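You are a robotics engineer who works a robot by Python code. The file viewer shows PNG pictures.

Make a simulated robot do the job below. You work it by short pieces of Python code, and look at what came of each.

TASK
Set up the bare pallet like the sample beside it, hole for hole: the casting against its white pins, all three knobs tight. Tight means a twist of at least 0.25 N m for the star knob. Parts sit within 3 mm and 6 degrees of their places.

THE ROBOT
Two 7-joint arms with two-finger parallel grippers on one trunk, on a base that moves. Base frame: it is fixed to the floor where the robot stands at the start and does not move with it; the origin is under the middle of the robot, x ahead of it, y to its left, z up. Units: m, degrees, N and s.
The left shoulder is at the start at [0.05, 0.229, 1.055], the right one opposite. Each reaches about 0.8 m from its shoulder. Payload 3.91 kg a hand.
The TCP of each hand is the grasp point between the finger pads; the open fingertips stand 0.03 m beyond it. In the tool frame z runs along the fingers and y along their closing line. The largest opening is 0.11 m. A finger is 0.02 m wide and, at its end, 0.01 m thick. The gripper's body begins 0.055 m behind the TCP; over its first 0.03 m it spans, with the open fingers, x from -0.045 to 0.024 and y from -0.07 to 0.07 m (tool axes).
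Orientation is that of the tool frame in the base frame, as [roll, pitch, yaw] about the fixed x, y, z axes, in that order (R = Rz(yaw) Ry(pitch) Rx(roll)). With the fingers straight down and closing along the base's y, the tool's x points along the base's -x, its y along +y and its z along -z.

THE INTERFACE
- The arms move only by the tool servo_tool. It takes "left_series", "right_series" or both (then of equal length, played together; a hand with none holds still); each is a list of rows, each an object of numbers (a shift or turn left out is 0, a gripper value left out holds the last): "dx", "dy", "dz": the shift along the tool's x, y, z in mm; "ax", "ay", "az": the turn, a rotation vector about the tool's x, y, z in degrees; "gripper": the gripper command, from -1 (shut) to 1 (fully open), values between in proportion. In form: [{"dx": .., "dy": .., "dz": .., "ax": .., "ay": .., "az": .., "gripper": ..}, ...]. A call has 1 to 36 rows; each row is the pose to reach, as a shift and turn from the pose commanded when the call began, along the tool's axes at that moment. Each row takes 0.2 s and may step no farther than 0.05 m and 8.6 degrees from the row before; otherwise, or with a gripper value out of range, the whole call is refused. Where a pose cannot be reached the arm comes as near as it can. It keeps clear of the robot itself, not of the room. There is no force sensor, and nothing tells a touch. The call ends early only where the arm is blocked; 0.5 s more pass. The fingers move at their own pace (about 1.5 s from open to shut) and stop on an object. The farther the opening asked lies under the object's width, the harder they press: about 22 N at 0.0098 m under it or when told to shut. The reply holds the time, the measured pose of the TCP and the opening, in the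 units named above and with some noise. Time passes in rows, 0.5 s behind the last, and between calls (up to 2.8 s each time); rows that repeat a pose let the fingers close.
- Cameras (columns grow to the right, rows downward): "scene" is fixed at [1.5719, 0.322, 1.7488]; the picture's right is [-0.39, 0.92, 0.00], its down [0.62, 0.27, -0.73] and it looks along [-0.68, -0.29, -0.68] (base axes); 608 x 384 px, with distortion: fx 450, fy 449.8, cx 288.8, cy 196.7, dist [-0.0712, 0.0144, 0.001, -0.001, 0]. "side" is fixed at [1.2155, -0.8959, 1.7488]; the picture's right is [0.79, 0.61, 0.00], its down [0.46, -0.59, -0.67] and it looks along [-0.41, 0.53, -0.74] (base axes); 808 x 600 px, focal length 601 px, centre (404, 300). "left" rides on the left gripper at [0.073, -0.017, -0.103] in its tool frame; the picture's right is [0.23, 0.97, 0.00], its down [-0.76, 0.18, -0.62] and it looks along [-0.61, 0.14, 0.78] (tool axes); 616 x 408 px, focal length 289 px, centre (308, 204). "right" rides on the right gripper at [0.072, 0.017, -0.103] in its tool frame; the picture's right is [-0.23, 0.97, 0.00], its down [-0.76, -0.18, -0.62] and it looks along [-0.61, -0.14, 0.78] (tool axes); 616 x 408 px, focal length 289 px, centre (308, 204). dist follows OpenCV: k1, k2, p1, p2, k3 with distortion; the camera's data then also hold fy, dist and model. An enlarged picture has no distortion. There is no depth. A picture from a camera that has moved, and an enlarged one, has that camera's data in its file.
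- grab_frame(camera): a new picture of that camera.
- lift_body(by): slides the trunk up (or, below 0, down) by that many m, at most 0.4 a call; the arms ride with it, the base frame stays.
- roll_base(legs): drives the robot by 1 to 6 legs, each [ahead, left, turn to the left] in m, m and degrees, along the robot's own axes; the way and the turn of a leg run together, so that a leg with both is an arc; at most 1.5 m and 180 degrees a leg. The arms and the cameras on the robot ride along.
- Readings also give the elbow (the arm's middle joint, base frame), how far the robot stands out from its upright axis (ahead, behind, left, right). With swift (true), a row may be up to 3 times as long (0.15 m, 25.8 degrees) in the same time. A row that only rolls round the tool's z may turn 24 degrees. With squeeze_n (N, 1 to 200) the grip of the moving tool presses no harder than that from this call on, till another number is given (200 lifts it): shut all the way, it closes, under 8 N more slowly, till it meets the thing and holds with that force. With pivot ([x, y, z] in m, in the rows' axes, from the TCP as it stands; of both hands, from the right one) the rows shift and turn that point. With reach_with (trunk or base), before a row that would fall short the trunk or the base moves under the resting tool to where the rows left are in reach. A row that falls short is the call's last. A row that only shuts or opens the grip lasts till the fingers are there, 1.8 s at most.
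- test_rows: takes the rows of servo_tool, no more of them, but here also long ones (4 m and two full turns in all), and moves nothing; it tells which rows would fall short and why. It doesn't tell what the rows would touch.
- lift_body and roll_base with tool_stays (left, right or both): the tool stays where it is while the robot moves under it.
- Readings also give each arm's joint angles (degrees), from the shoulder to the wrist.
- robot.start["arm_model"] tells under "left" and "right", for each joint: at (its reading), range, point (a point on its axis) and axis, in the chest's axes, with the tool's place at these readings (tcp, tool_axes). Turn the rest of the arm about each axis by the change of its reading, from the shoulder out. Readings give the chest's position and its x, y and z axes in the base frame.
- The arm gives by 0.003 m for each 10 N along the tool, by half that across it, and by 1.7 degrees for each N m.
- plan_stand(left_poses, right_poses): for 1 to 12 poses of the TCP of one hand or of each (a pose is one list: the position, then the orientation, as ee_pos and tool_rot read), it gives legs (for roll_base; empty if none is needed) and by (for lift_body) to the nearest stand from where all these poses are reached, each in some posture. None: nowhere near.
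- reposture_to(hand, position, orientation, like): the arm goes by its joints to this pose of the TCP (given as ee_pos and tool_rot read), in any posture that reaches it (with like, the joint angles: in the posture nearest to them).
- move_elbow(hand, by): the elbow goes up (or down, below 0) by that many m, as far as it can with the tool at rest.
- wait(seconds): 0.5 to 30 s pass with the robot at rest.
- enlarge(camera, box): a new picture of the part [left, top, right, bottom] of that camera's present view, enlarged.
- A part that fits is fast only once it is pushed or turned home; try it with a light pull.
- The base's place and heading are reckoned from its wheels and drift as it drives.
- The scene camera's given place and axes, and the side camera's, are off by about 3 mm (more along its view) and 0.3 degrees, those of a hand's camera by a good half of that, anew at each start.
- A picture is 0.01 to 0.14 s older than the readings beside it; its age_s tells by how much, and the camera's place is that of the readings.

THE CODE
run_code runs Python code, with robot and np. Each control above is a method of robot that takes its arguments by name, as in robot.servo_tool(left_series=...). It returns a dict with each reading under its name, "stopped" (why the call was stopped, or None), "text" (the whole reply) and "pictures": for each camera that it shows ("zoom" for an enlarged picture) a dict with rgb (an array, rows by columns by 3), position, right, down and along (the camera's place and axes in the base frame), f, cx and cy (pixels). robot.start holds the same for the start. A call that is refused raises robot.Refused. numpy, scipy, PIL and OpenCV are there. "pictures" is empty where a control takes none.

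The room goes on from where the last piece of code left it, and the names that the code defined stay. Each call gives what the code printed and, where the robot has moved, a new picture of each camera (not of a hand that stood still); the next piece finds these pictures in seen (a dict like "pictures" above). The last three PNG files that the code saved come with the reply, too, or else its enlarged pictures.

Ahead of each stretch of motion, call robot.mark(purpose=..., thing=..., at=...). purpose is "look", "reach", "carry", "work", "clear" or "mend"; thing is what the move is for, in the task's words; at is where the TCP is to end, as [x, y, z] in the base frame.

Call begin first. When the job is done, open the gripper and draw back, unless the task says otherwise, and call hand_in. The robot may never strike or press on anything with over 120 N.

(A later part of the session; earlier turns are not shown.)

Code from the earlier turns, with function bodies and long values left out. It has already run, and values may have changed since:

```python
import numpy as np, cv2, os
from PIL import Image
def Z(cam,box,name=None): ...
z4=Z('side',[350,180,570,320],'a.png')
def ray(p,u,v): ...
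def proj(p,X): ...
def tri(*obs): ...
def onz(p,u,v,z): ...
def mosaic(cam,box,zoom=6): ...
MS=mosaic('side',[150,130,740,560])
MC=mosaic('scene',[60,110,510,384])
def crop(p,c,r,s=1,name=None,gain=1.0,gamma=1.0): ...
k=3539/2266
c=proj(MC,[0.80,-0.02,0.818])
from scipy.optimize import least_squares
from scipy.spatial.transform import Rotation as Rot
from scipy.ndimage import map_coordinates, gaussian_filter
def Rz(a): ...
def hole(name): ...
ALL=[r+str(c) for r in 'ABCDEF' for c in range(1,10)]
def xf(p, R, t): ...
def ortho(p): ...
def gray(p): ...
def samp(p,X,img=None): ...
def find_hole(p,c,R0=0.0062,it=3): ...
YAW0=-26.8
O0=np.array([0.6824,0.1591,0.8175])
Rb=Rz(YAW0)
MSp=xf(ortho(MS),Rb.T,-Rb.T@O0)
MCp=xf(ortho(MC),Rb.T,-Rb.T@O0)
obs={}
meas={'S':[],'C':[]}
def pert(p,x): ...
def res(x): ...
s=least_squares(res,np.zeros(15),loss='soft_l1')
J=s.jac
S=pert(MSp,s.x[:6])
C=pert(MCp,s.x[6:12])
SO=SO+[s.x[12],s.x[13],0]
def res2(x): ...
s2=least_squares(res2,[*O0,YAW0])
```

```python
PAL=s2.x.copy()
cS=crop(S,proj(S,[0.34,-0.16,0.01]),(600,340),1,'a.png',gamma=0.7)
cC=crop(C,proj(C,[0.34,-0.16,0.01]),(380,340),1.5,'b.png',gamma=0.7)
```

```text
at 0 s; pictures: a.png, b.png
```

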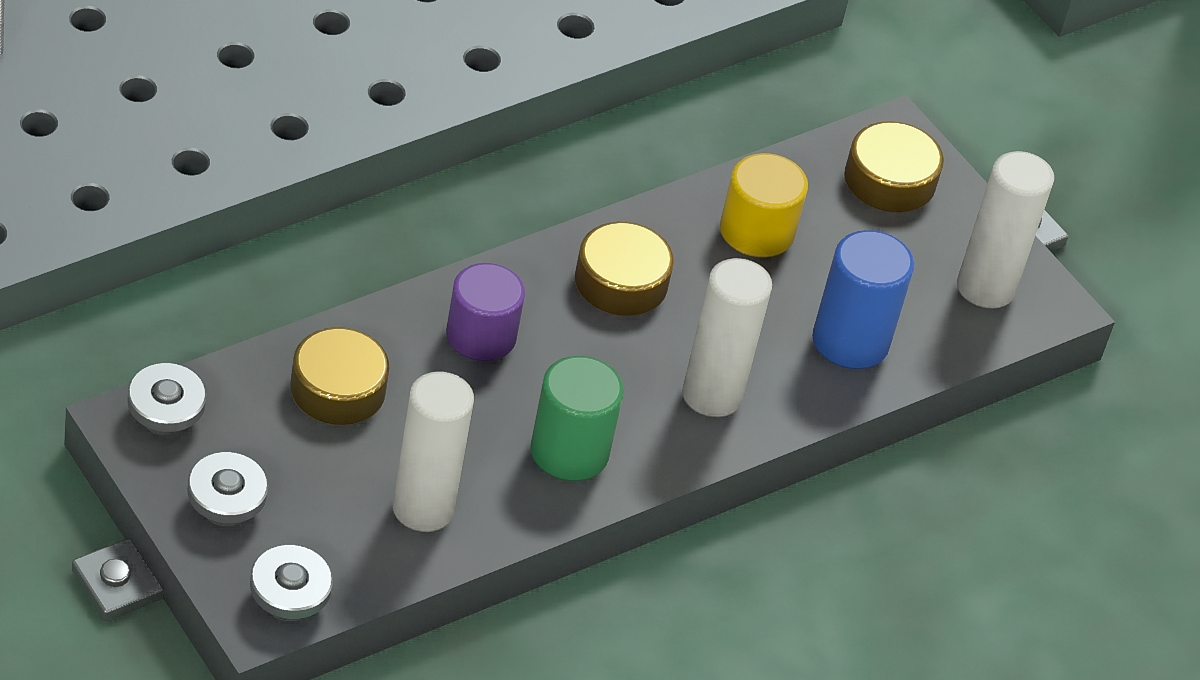

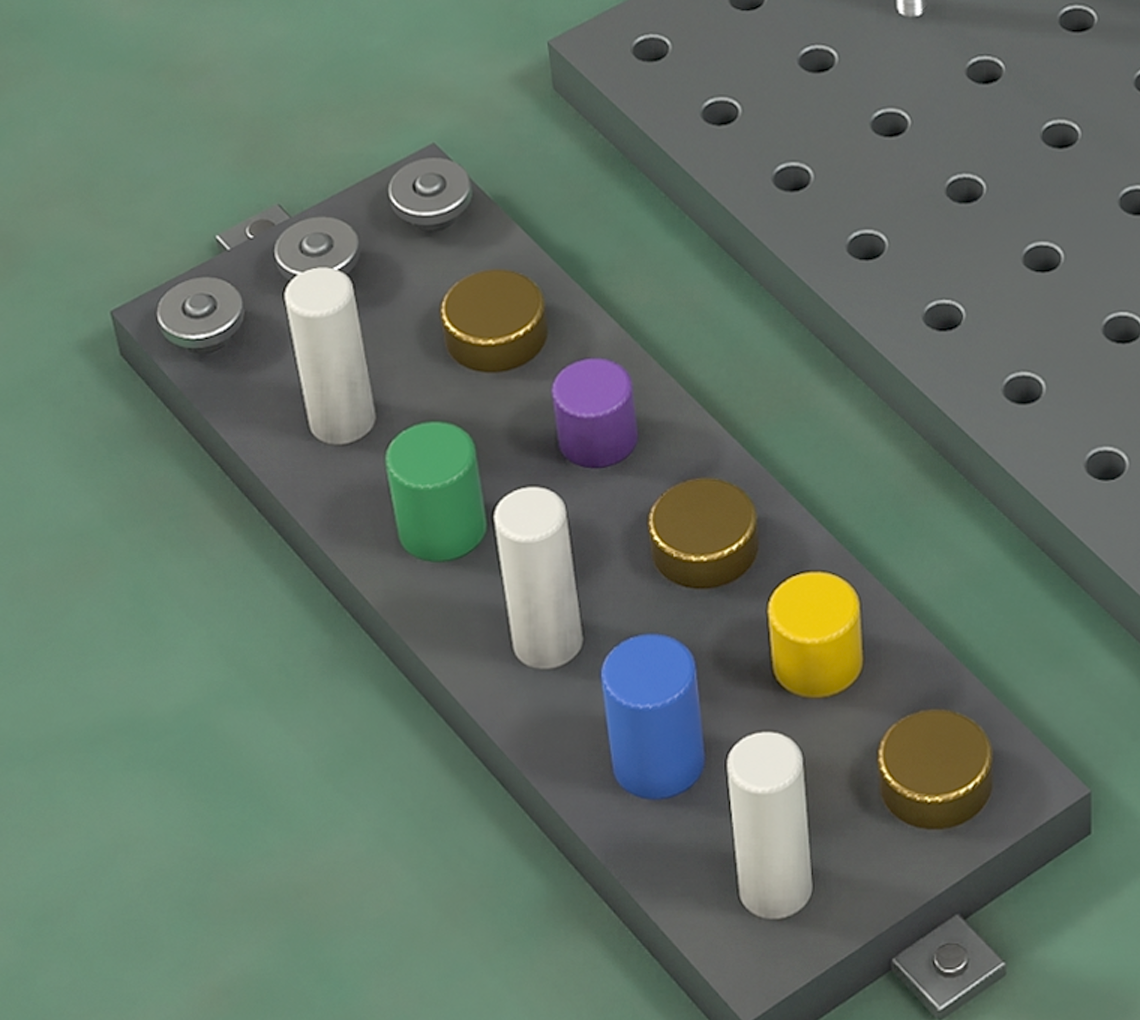

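```python
picks={'w1':((167,393),(430,188)),'w2':((228,483),(316,246)),'w3':((291,577),(200,309)),
'r1':((340,361),(492,306)),'purple':((488,288),(592,386)),'r2':((625,255),(703,517)),'yellow':((769,179),(814,604)),'r3':((896,152),(934,754)),
'p1':((442,396),(320,290)),'green':((583,384),(432,454)),'p2':((740,282),(531,513)),'blue':((874,256),(649,668)),'p3':((1022,173),(765,760))}
for n,(a,b) in picks.items(): print(n,tri((cS,*a),(cC,*b)))
print('rack corners',tri((cS,66,409),(cC,434,144)),tri((cS,239,671),(cC,111,313)),tri((cS,908,97),(cC,1091,794)),tri((cS,1113,322),(cC,748,1022)))
print('rack foot',tri((cS,66,443),(cC,434,180)))
def sampc(p,uv):
    if 'fc' not in p: p['fc']=np.sqrt(p['rgb'].astype(np.float32)/255)
    return np.stack([map_coordinates(p['fc'][...,i],[uv[...,1]-0.5,uv[...,0]-0.5],order=1,mode='nearest') for i in range(3)],-1)
def cyl_outline(p,x,y,zt,zb,r,ch=0.001,n=60):
    th=np.linspace(0,2*np.pi,180,endpoint=False);D=np.stack([np.cos(th),np.sin(th),0*th],-1)
    P=np.concatenate([[x,y,zt]+D*(r-ch),[x,y,zt-ch]+D*r,[x,y,zb+ch]+D*r,[x,y,zb]+D*(r-ch)])
    return proj(p,P)
def support(uv,dirs): return (uv@dirs.T).max(0)
def hull_pts(uv,n=80):
    from scipy.spatial import ConvexHull
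    h=uv[ConvexHull(uv).vertices];h=np.vstack([h,h[:1]])
    L=np.r_[0,np.cumsum(np.linalg.norm(np.diff(h,axis=0),axis=1))];s=np.linspace(0,L[-1],n,endpoint=False)
    i=np.clip(np.searchsorted(L,s,'right')-1,0,len(h)-2)
    t=(h[i+1]-h[i]);t/=np.linalg.norm(t,axis=1)[:,None]
    P=h[i]+t*(s-L[i])[:,None];N=np.stack([t[:,1],-t[:,0]],-1)
    return P,N
def edges(p,P,N,w=4):
    ss=np.arange(-w,w+.01,0.25)
    I=sampc(p,P[:,None]+N[:,None]*ss[None,:,None]);I=gaussian_filter(I,(0,2,0))
    G=np.linalg.norm(np.gradient(I,axis=1),axis=2);j=G[:,1:-1].argmax(1)+1;ii=np.arange(len(P))
    a,b,c=G[ii,j-1],G[ii,j],G[ii,j+1];dj=np.clip(0.5*(a-c)/(a-2*b+c-1e-9),-1,1)
    return P+N*(ss[j]+0.25*dj)[:,None],b
def fit_cyl(cams,x0,free=(0,1,2,4),ws=(5,3,2),ch=0.001):
    x=np.array(x0,float);free=list(free)
    for w in ws:
        E=[]
        for p in cams:
            P,N=hull_pts(cyl_outline(p,*x,ch=ch));Q,g=edges(p,P,N,w);m=g>0.004;E.append((p,Q[m],N[m]))
        def f(v):
            y=x.copy();y[free]=v
            return np.concatenate([support(cyl_outline(p,*y,ch=ch),N)-(Q*N).sum(1) for p,Q,N in E])
        s=least_squares(f,x[free],loss='cauchy',f_scale=0.4,x_scale=0.001);x[free]=s.x
    return x,float(np.median(np.abs(s.fun)))
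```

```text
w1 (array([ 0.2979, -0.3019,  0.0098]), [0.2, 0.2])
w2 (array([ 0.3402, -0.3021,  0.0105]), [0.1, 0.1])
w3 (array([ 0.382, -0.302,  0.01 ]), [0.3, 0.3])
r1 (array([ 0.3118, -0.2441,  0.0115]), [0.5, 0.5])
purple (array([ 0.3117, -0.1883,  0.0214]), [0.1, 0.1])
r2 (array([ 0.3115, -0.1324,  0.0112]), [0.0, 0.0])
yellow (array([ 0.3117, -0.0763,  0.0238]), [0.1, 0.1])
r3 (array([ 0.3119, -0.0204,  0.0115]), [0.4, 0.4])
p1 (array([ 0.3679, -0.2441,  0.0552]), [0.3, 0.3])
green (array([ 0.3676, -0.1879,  0.0314]), [0.1, 0.1])
p2 (array([ 0.3677, -0.1322,  0.0547]), [0.2, 0.2])
blue (array([ 0.3676, -0.0761,  0.04  ]), [0.1, 0.1])
p3 (array([ 0.3677, -0.0205,  0.055 ]), [0.1, 0.1])
rack corners (array([ 0.2801, -0.33  , -0.0029]), [0.0, 0.0]) (array([ 0.3998, -0.3295, -0.002 ]), [0.5, 0.5]) (array([ 0.2806,  0.0104, -0.0026]), [0.1, 0.1]) (array([ 0.3993,  0.0097, -0.0024]), [0.2, 0.2])
rack foot (array([ 0.2819, -0.3304, -0.0188]), [0.0, 0.0])
at 0 s; pictures: none, as the robot has not moved
```

```python
R0={'r':0.015,'pu':0.011,'y':0.0125,'p':0.01,'g':0.0125,'b':0.0125,'w':0.0125}
rack={}
for n,(a,b) in picks.items():
    X,_=tri((cS,*a),(cC,*b));r=R0['pu'] if n=='purple' else R0[n[0]]
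    if n[0]=='w': x,e=fit_cyl([S,C],[X[0],X[1],0.009,0.005,r],free=(0,1,2,3,4),ch=0.0005)
    else: x,e=fit_cyl([S,C],[X[0],X[1],X[2],-0.002,r],free=(0,1,2,3,4))
    rack[n]=x;print(n,np.round(x*1000,2),round(e,2))
z4p=xf(z4,np.eye(3),np.zeros(3))
studs={}
for h,zt in(('B6',0.072),('D8',0.063),('D2',0.058)):
    x,e=fit_cyl([S,C],[*hole(h)[:2],zt,0,0.005],free=(0,1,2,4),ws=(8,4,2));studs[h]=x;print(h,np.round(x*1000,2),e)
def draw(p,polys,col=(255,255,0)):
    a=p['rgb'].copy()
    for P in polys: cv2.polylines(a,[np.round((P-0.5)*16).astype(np.int32)],True,col,1,cv2.LINE_AA,4)
    return a
def cylpoly(p,x,ch=0.001): return hull_pts(cyl_outline(p,*x,ch=ch),120)[0]
ims=[]
for h in studs:
    ims.append(np.vstack([draw(q,[cylpoly(q,studs[h])]) for q in (crop(p,proj(p,hole(h)+[0,0,studs[h][2]-0.005]),40,5,gamma=0.7) for p in (S,C))]))
Image.fromarray(np.hstack(ims)).save('a.png')
dS=crop(S,(620,1620),(580,850),0.9,'b.png',gamma=0.6)
dC=crop(C,(560,440),(540,420),1.3,'c.png',gamma=0.6)
```

```text
w1 [ 298.07 -302.03   11.27    4.84   12.58] 0.21
w2 [ 340.1  -302.04   11.03    5.18   12.74] 0.24
w3 [ 382.17 -302.07   11.25    5.1    12.69] 0.21
r1 [ 312.05 -244.     11.21   -2.84   15.84] 0.27
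purple [ 312.13 -188.09   21.65   -2.49   11.95] 0.29
r2 [ 312.07 -132.02   11.43   -2.69   15.89] 0.24
yellow [312.04 -76.01  23.98  -2.84  12.97] 0.14
r3 [312.09 -20.05  11.44  -2.69  15.91] 0.23
p1 [ 368.22 -244.08   56.15   -2.62    9.99] 0.16
green [ 368.16 -188.11   31.81   -2.39   13.01] 0.22
p2 [ 368.07 -132.02   56.01   -2.67   10.03] 0.14
blue [368.04 -76.05  39.78  -2.53  12.98] 0.19
p3 [368.06 -20.02  55.95  -2.73  10.02] 0.13
B6 [  40.41 -200.81   76.04    0.      4.28] 0.19960959467323391
D8 [ 120.43 -280.88   61.34    0.      4.23] 0.19174687439908666
D2 [120.24 -40.74  60.03   0.     4.36] 0.22468375228345394
at 0 s; pictures: a.png, b.png, c.png
```

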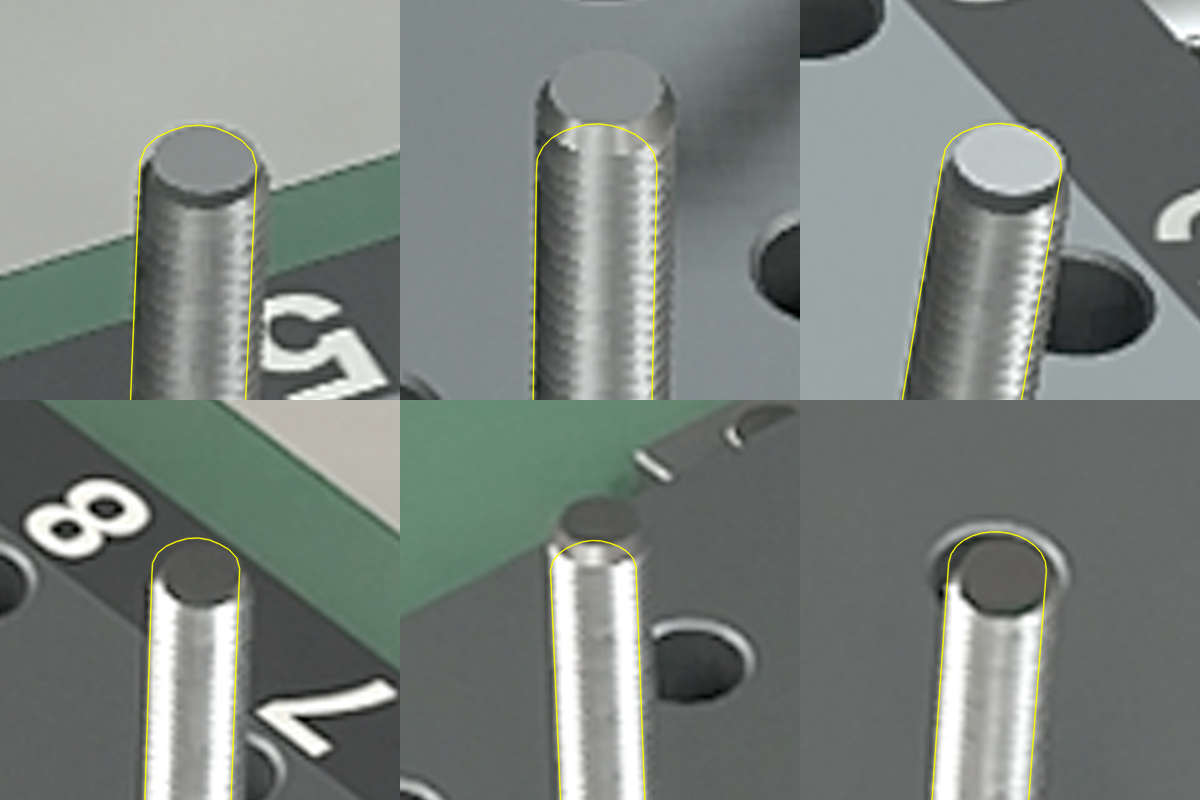

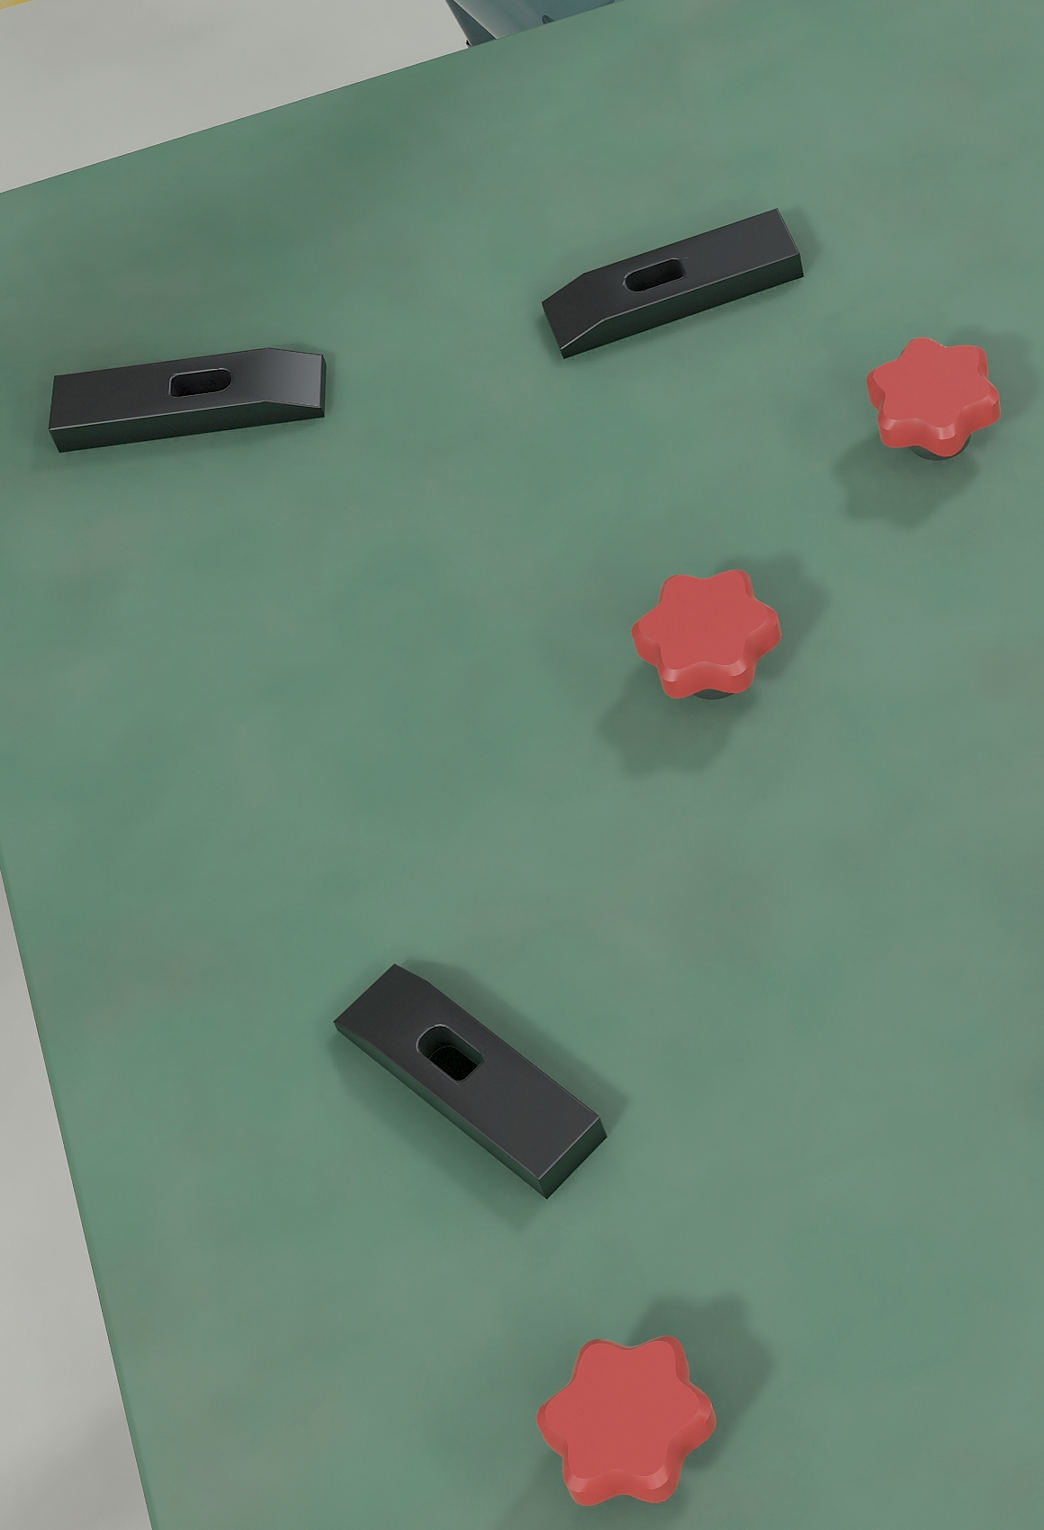

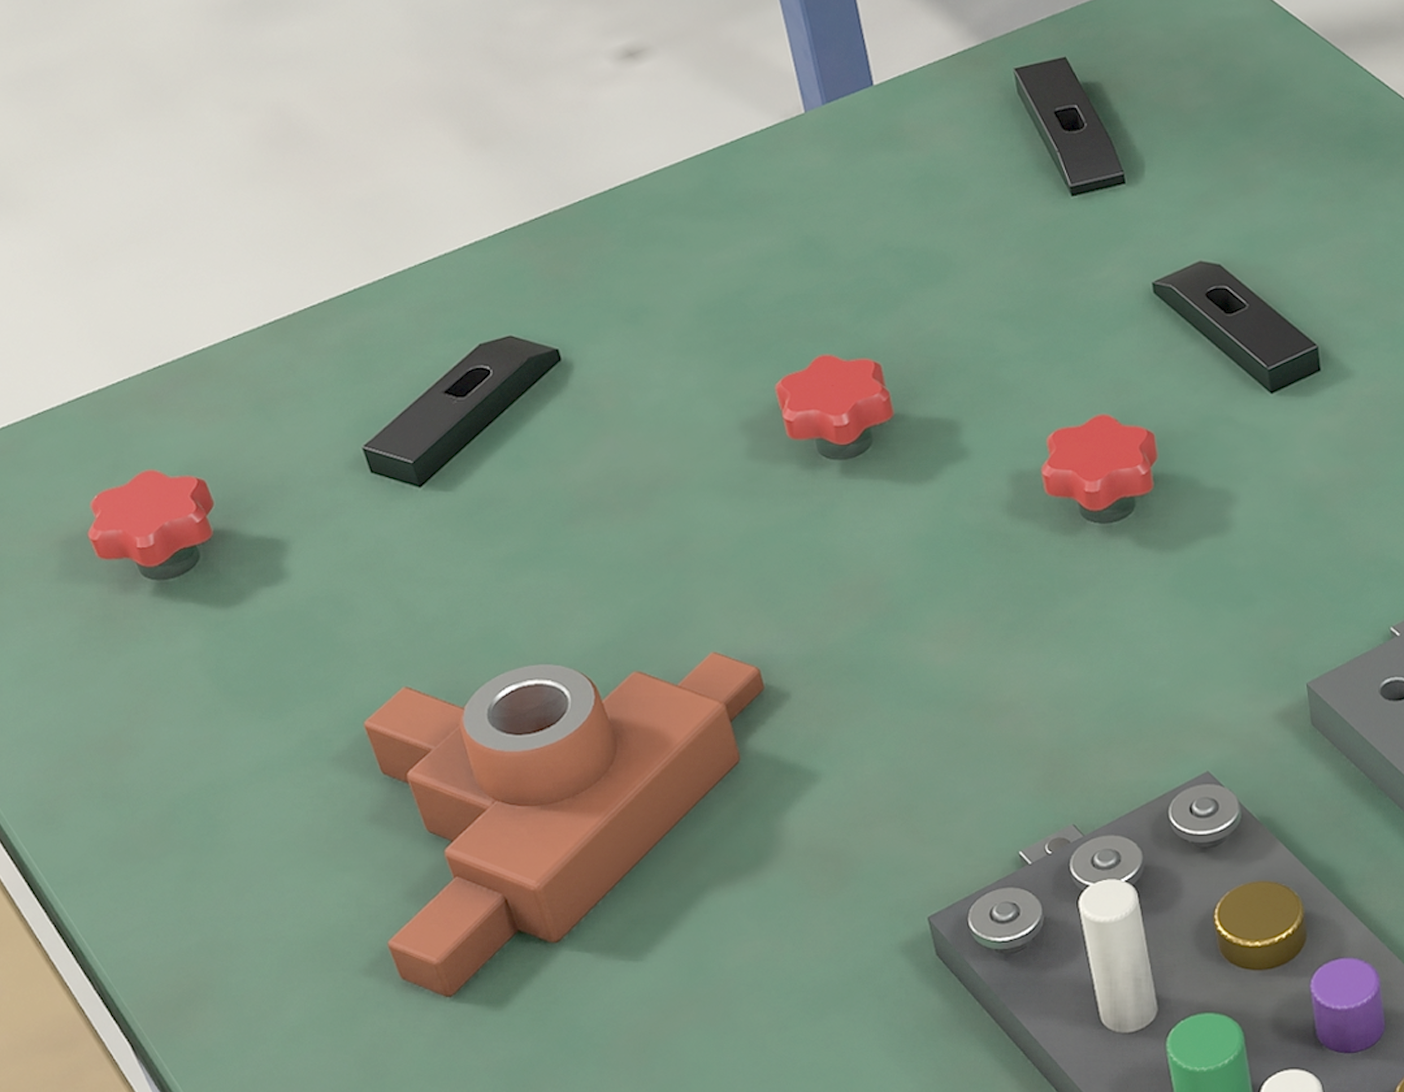

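```python
def T(a,b,A=None,B=None):
    X,e=tri((A or dS,*a),(B or dC,*b));return np.round(X*1000,1),e
print('clampA heel top',T((53,376),(1066,58)),T((49,429),(1015,69)),'nose top',T((323,355),(1124,175)),T((321,408),(1070,186)),'nose bot',T((325,416),(1072,194)))
print('clampB heel top',T((778,209),(1318,347)),T((799,253),(1271,370)),'heel bot',T((803,276),(1272,391)),'nose top',T((560,349),(1153,283)))
print('clampC heel top',T((600,1116),(413,462)),T((540,1179),(363,449)),'heel bot',T((607,1135),(419,486)),'nose top',T((394,964),(558,349)))
print('knobs',T((932,383),(1100,449)),T((705,620),(833,385)),T((625,1409),(149,505)))
eS=crop(S,(1530,1820),(300,270),2,'a.png',gamma=0.7)
eC=crop(C,(580,660),(180,150),3.3,'b.png',gamma=0.7)
```

```text
clampA heel top (array([  59.2, -801.6,   -9. ]), [0.5, 0.5]) (array([  84. , -807.8,   -8.5]), [0.1, 0.1]) nose top (array([  85. , -708.7,  -16.7]), [0.4, 0.4]) (array([ 110.1, -715.6,  -16. ]), [0.0, 0.0]) nose bot (array([ 110.1, -715.3,  -20.6]), [0.2, 0.2])
clampB heel top (array([  94.9, -531.1,   -8.7]), [0.2, 0.2]) (array([ 119.5, -531.1,   -9.3]), [0.2, 0.2]) heel bot (array([ 120.3, -531.5,  -21.2]), [0.3, 0.3]) nose top (array([ 120.2, -627.2,  -16.8]), [0.3, 0.3])
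clampC heel top (array([ 433.4, -705.2,   -8. ]), [0.0, 0.0]) (array([ 445.5, -727.8,   -8.7]), [0.2, 0.2]) heel bot (array([ 434. , -705.1,  -20.4]), [0.3, 0.3]) nose top (array([ 349.2, -749.9,  -15.7]), [0.0, 0.0])
knobs (array([ 215.3, -511.3,    7.9]), [0.1, 0.1]) (array([ 280.5, -618.9,    8.8]), [0.3, 0.3]) (array([ 532.7, -725.3,    8. ]), [0.3, 0.3])
at 0 s; pictures: a.png, b.png
```

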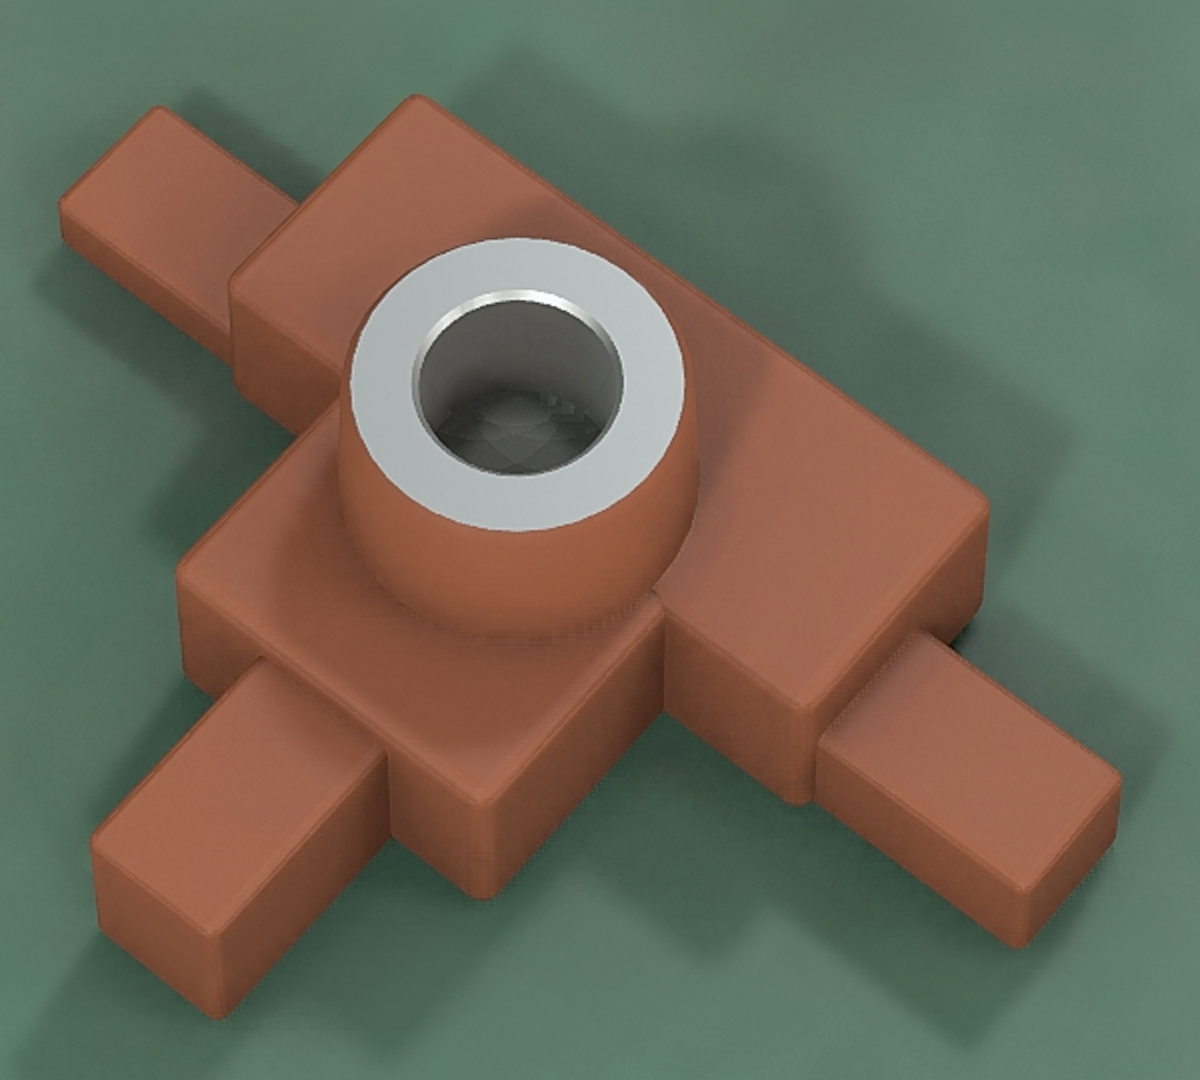

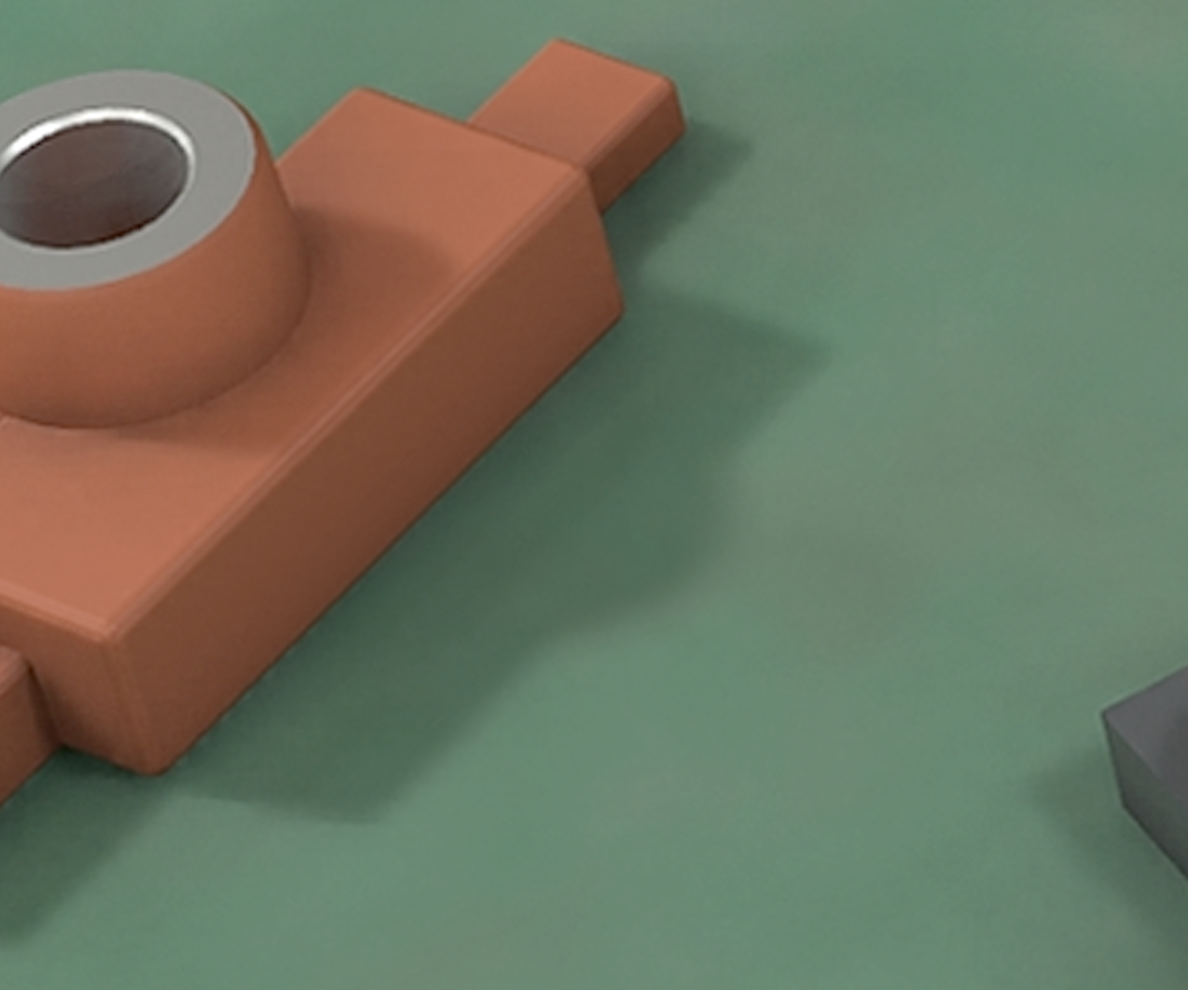

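```python
pts={'boss':((518,384),(529,708)),'thin lug a':((160,104),(763,669)),'thin lug b':((59,205),(715,653)),'body a':((416,93),(724,707)),'body b':((229,286),(637,672)),
'body c':((990,501),(542,889)),'body d':((805,710),(445,854)),'mid lug a':((1123,776),(441,966)),'mid lug b':((1023,893),(388,944)),'thick a':((90,842),(405,687)),'thick b':((214,938),(364,723)),'stem b':((484,804),(408,775))}
cast={n:tri((eS,*a),(dC,*b)) for n,(a,b) in pts.items()}
u=(cast['body a'][0]-cast['body c'][0]);u[2]=0;u/=np.linalg.norm(u);v=np.array([-u[1],u[0],0])
print(np.degrees(np.arctan2(u[1],u[0])))
for n,(X,e) in cast.items():
    d=X-cast['boss'][0];print(n,np.round(X*1000,1),e,np.round([d@u*1000,d@v*1000],1))
fS=crop(S,proj(S,SO+[0.08,-0.22,0.05]),(260,230),2.4,'a.png',gamma=0.6)
fC=crop(C,proj(C,SO+[0.08,-0.15,0.05]),(400,330),1.7,'b.png',gamma=0.6)
```

```text
-154.54646033927395
boss [ 473.7 -482.3   35.9] [0.0, 0.0] [0. 0.]
thin lug a [ 380.  -499.4  -11.8] [0.4, 0.4] [ 92.  -24.9]
thin lug b [ 390.  -520.2  -11.9] [0.2, 0.2] [91.8 -1.8]
body a [ 407.8 -468.2    7.9] [0.6, 0.6] [ 53.4 -41.1]
body b [ 425.3 -506.8    8. ] [0.3, 0.3] [54.2  1.3]
body c [ 504.2 -422.3    7.2] [0.4, 0.4] [-53.4 -41.1]
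body d [ 523.2 -461.2    7.8] [0.2, 0.2] [-53.8   2.2]
mid lug a [ 545.7 -422.    -4.5] [0.1, 0.1] [-90.9 -23.5]
mid lug b [ 555.9 -443.4   -3.5] [0.0, 0.0] [-91.    0.2]
thick a [ 496.9 -559.2    5. ] [0.2, 0.2] [12.1 79.4]
thick b [ 517.5 -549.4    5.3] [0.3, 0.3] [-10.7  79.4]
stem b [ 517.  -508.1    8.5] [0.1, 0.1] [-28.   41.8]
at 0 s; pictures: a.png, b.png
```

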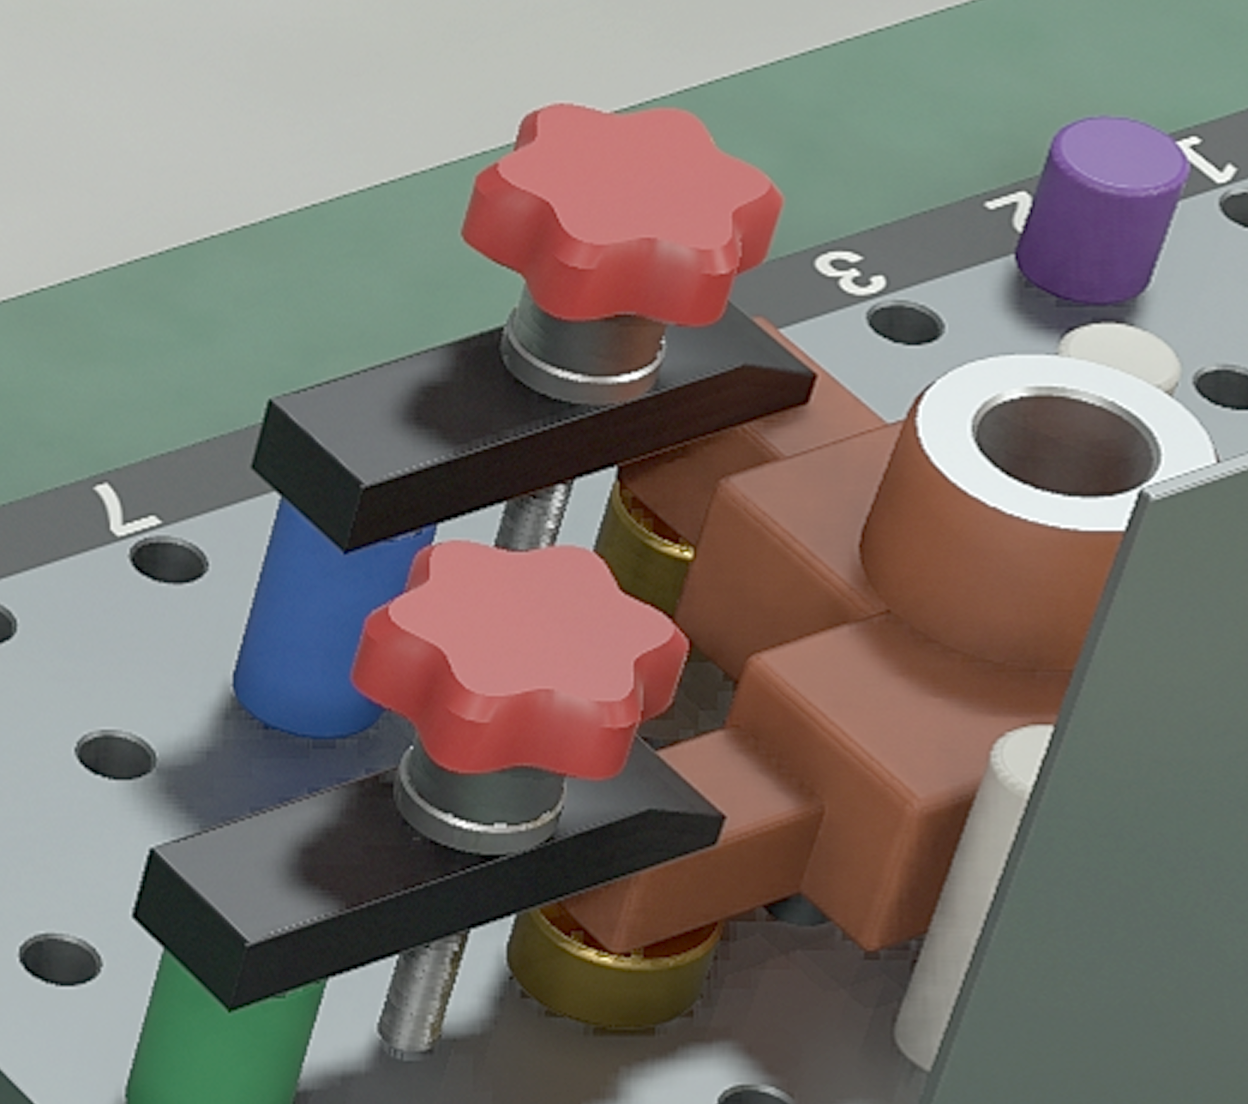

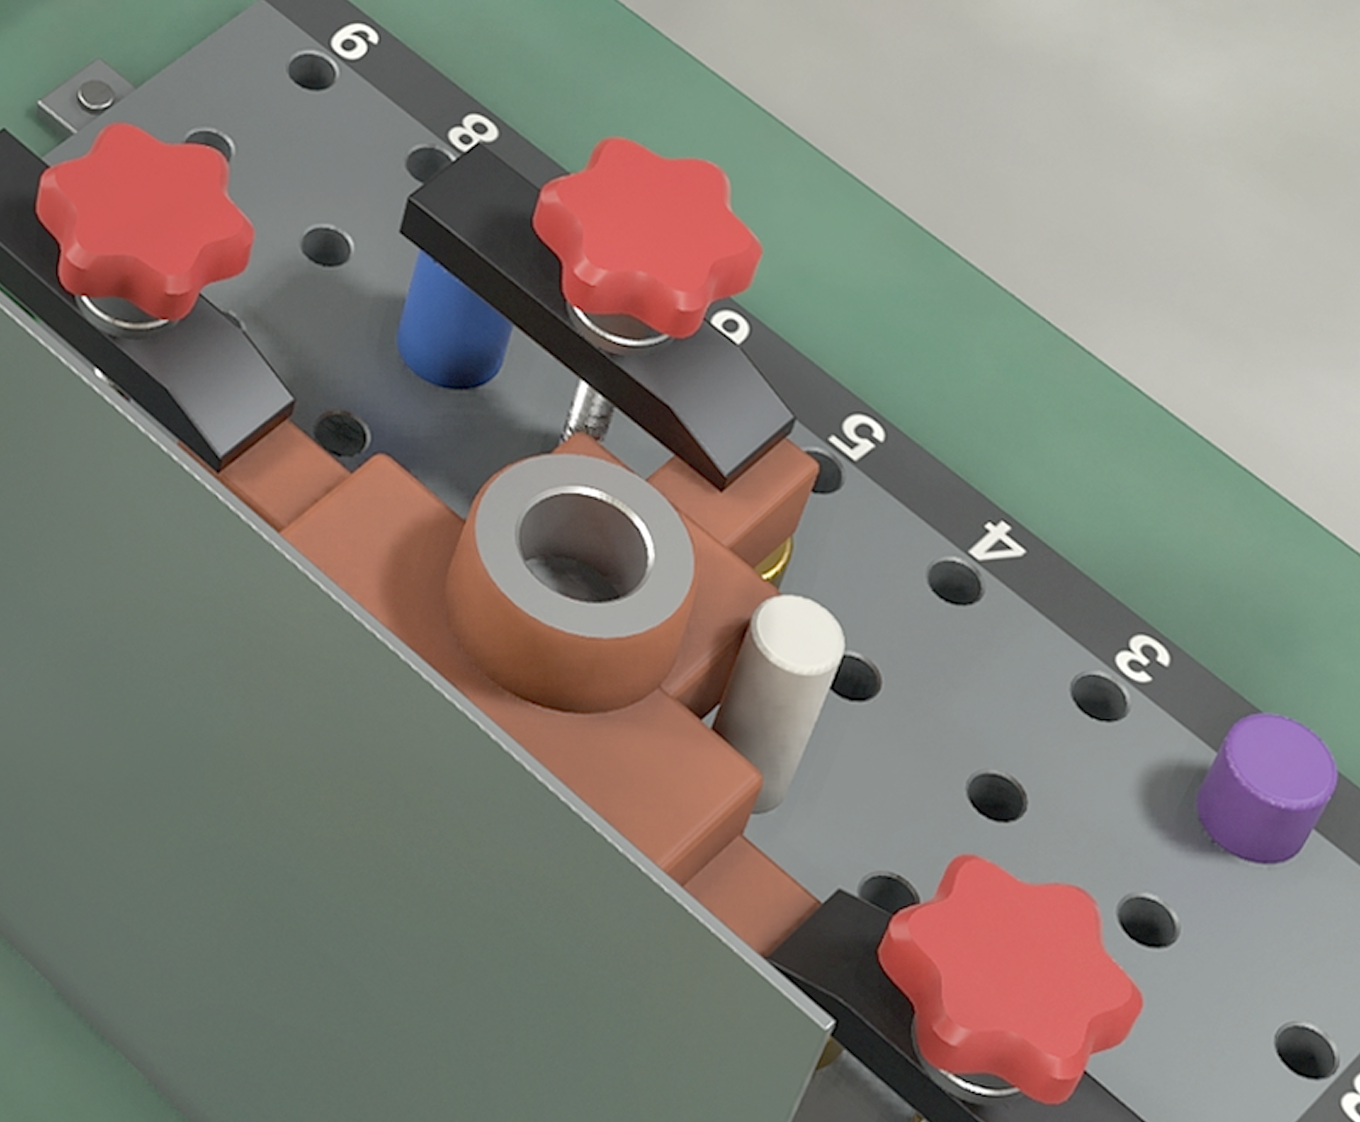

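```python
def TS(a,b):
    X,e=tri((fS,*a),(fC,*b));return np.round((X-SO)*1000,1),e
def ZS(p,a,z): return np.round((onz(p,*a,z)-SO)*1000,1)
print('boss',TS((1066,441),(585,545)))
print('purple',TS((1119,157),(1280,761)))
print('white1',TS((1120,358),(798,633)))
print('knob B6',TS((632,177),(650,212)),'knob D8',TS((530,620),(144,195)),'knob D2',ZS(fC,(1014,955),0.070))
print('clampB6 heel top',TS((271,401),(478,143)),TS((362,486),(409,202)),'nose',TS((815,373),(727,476)))
print('clampD8 heel top',TS((152,850),(5,130)),'nose',TS((723,815),(222,457)),ZS(fS,(246,945),0.046))
print('clampD2 nose',ZS(fC,(839,891),0.0305),ZS(fC,(771,958),0.0305))
print('body corners',TS((749,657),(382,452)),TS((720,483),(580,432)),ZS(fS,(918,800),0.044),ZS(fC,(762,778),0.044))
print('white2',ZS(fS,(1052,762),0.058))
for n,h,zt,r in(('blue','B7',0.042,0.013),('green','D9',0.034,0.013),('purple','A2',0.024,0.012),('white','C4',0.058,0.01)):
    pass
sample={'B7':(0.042,0.013),'D9':(0.034,0.013),'D1':(0.026,0.013),'A2':(0.024,0.012),'C4':(0.058,0.01),'E6':(0.058,0.01),'E4':(0.058,0.01),'B5':(0.014,0.016),'D7':(0.014,0.016),'D3':(0.014,0.016)}
for q,nm in((crop(S,proj(S,SO+[0.08,-0.17,0.05]),(400,300),1.4,gamma=0.6),'a.png'),(crop(C,proj(C,SO+[0.08,-0.13,0.03]),(470,380),1.3,gamma=0.6),'b.png')):
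    Image.fromarray(draw(q,[cylpoly(q,[*(hole(h)+SO)[:2],zt,0,r]) for h,(zt,r) in sample.items()])).save(nm)
```

```text
boss (array([ 107.8, -159.9,   72.2]), [0.0, 0.0])
purple (array([  0.1, -40.2,  23.1]), [0.1, 0.1])
white1 (array([  80.1, -120.1,   57.7]), [0.0, 0.0])
knob B6 (array([  40.4, -200.8,   92.8]), [0.1, 0.1]) knob D8 (array([ 120.7, -281. ,   85.4]), [0.1, 0.1]) knob D2 [116.1 -42.1  70. ]
clampB6 heel top (array([  27.7, -253.8,   56.3]), [0.0, 0.0]) (array([  52.7, -253.4,   55.2]), [0.6, 0.6]) nose (array([  52.5, -158.3,   48.4]), [0.0, 0.0])
clampD8 heel top (array([ 107.2, -333.4,   47.9]), [0.0, 0.0]) nose (array([ 132.4, -238.4,   40.3]), [0.1, 0.1]) [ 131.  -332.3   46. ]
clampD2 nose [106.6 -81.9  30.5] [130.6 -81.6  30.5]
body corners (array([ 106.1, -213.9,   45.3]), [0.1, 0.1]) (array([  66.7, -188.5,   45.1]), [0.1, 0.1]) [ 146.  -211.5   44. ] [ 106.  -106.3   44. ]
white2 [ 159.8 -200.9   58. ]
at 0 s; pictures: a.png, b.png
```

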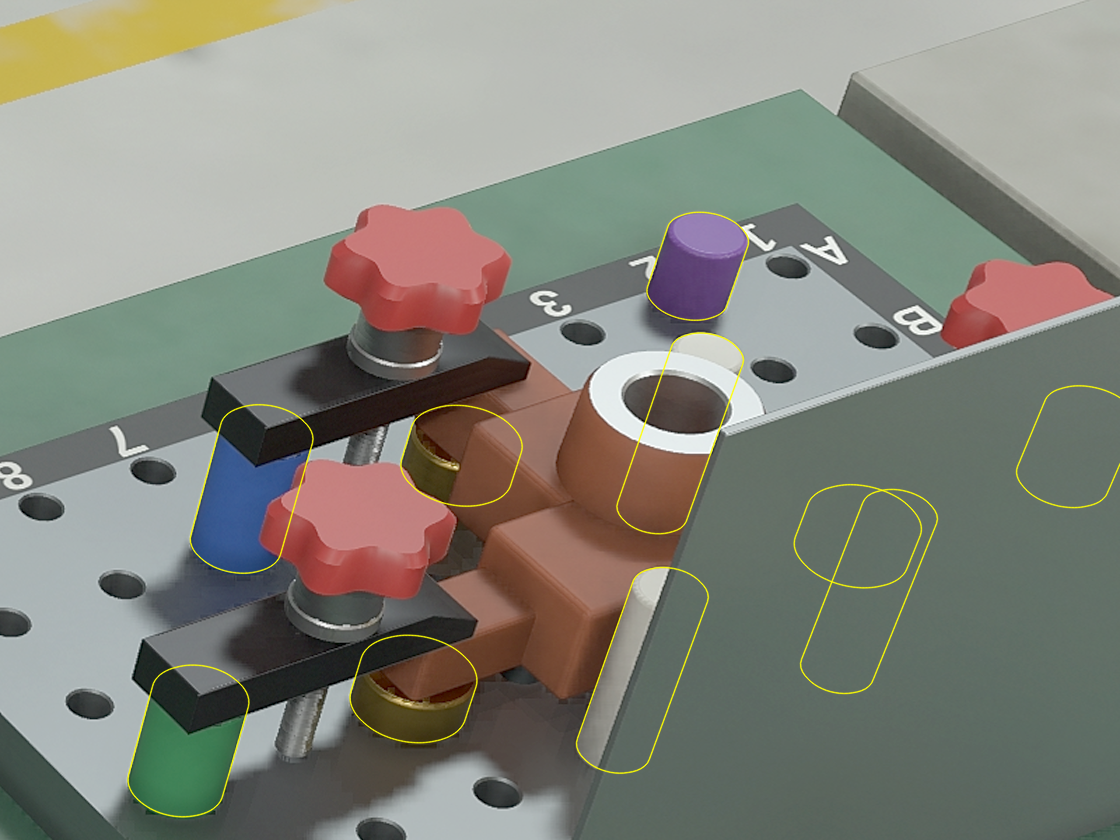

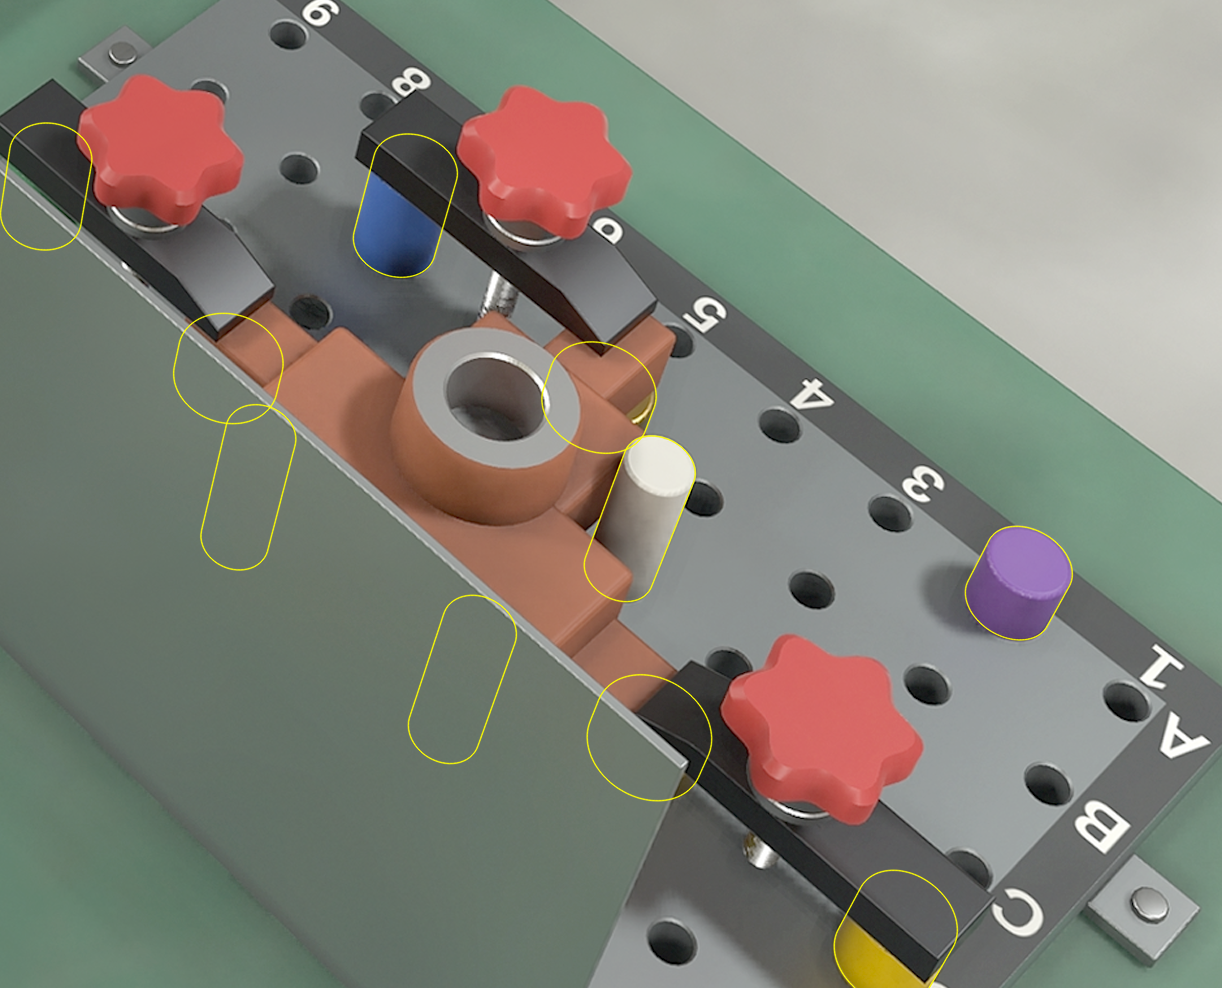

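```python
def P2B(X): return Rz(PAL[3])@np.asarray(X,float)+PAL[:3]
def B2P(X): return Rz(PAL[3]).T@(np.asarray(X,float)-PAL[:3])
def camP(cam,p):  # picture of a fixed camera with calibrated pose in the pallet frame
    q=dict(p);ref=S if cam=='side' else C
    for kk in('position','right','down','along'): q[kk]=ref[kk]
    q.pop('g',None);q.pop('fc',None);return q
s0=camP('side',robot.start['pictures']['side'])
print('table corners',onz(s0,131,302,-0.02),onz(s0,655,142,-0.02),onz(s0,198,600,-0.02),onz(s0,290,598,-0.02))
print('robot',B2P([0,0,0]))
def dpose(X,yaw): return [*P2B(X),180,0,180+PAL[3]+yaw]
for nm,ps in(('rack+pallet',[[0.368,-0.02,0.05],[0.382,-0.3,0.03],[0,-0.04,0.03],[0.12,-0.32,0.05]]),('far knob',[[0.533,-0.725,0.015]]),('cast',[[0.474,-0.482,0.04]]),('all',[[0.533,-0.725,0.015],[0.474,-0.482,0.04],[0.12,-0.04,0.12],[0.04,-0.2,0.12]])):
    r=robot.plan_stand(right_poses=[dpose(X,0) for X in ps]);print(nm,r['text'])
Z('scene',[270,90,450,240],'a.png');Z('side',[170,100,390,280],'b.png');
```

```text
table corners [-0.0559 -0.857  -0.02  ] [-0.0469  0.5475 -0.02  ] [ 0.5889 -0.8597 -0.02  ] [ 0.644  -0.7375 -0.02  ]
robot [-0.5351 -0.4518 -0.8204]
rack+pallet legs: [[0.3, 0.15, 0.0], [0.0, 0.0, 30.0]]
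by: 0.0
far knob legs: [[0.45, -0.975, 0.0], [0.0, 0.0, 30.0]]
by: 0.0
cast legs: [[0.15, -0.15, 0.0], [0.0, 0.0, 60.0]]
by: 0.0
all legs: None
by: None
at 0 s; pictures: scene, side, a.png, b.png
```

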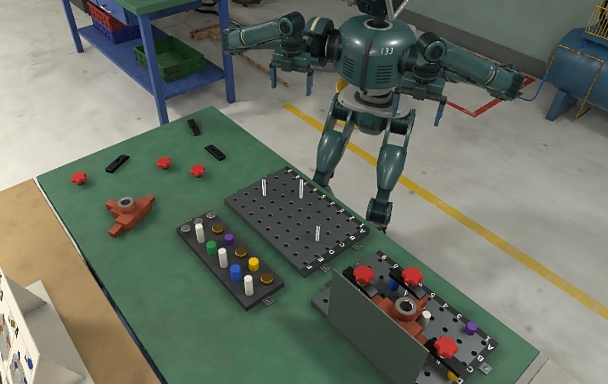

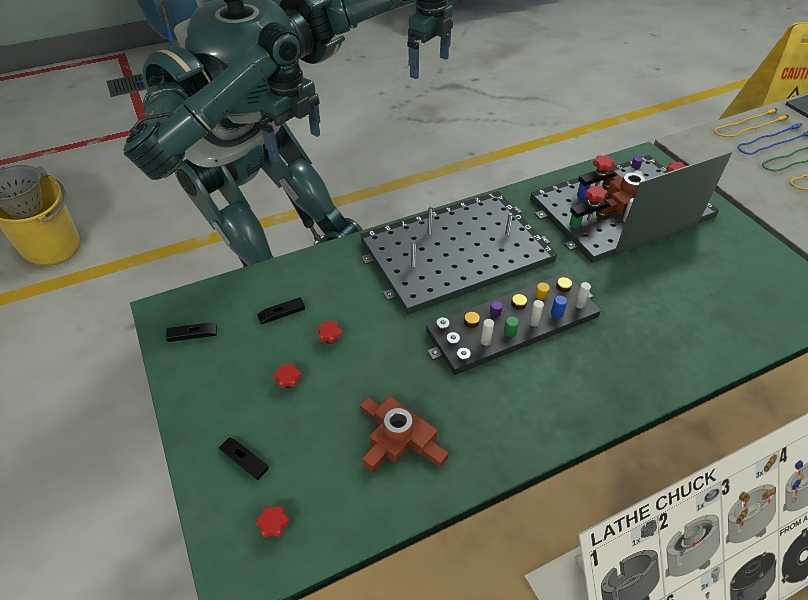

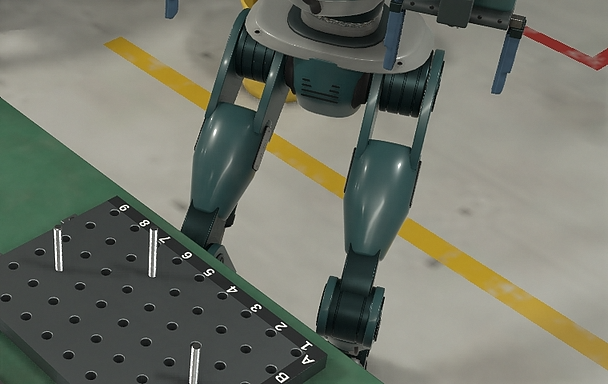

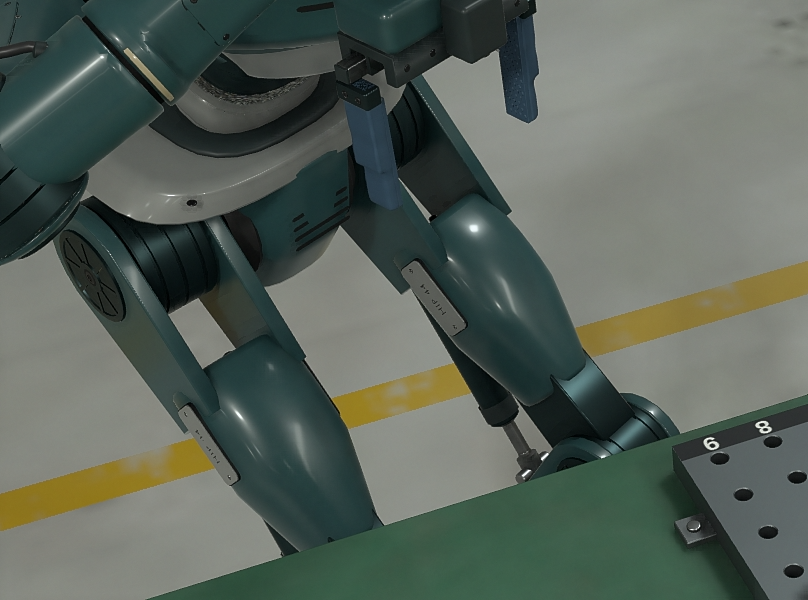

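```python
hR=robot.enlarge(camera='right',box=[0,0,616,260])['pictures']['zoom']
gS=Z('side',[150,90,400,290],'a.png');gC=Z('scene',[290,70,450,240],'b.png')
r=robot.grab_frame(camera='left');print(r.keys());print(r['text'])
Image.fromarray(np.clip(255*(cv2.resize(r['pictures']['left']['rgb'],None,fx=2,fy=2,interpolation=cv2.INTER_CUBIC)/255.)**0.6,0,255).astype(np.uint8)).save('c.png')
```

```text
dict_keys(['stopped', 'text', 'taken', 'pictures'])
taken
at 0 s; pictures: a.png, b.png, c.png
```

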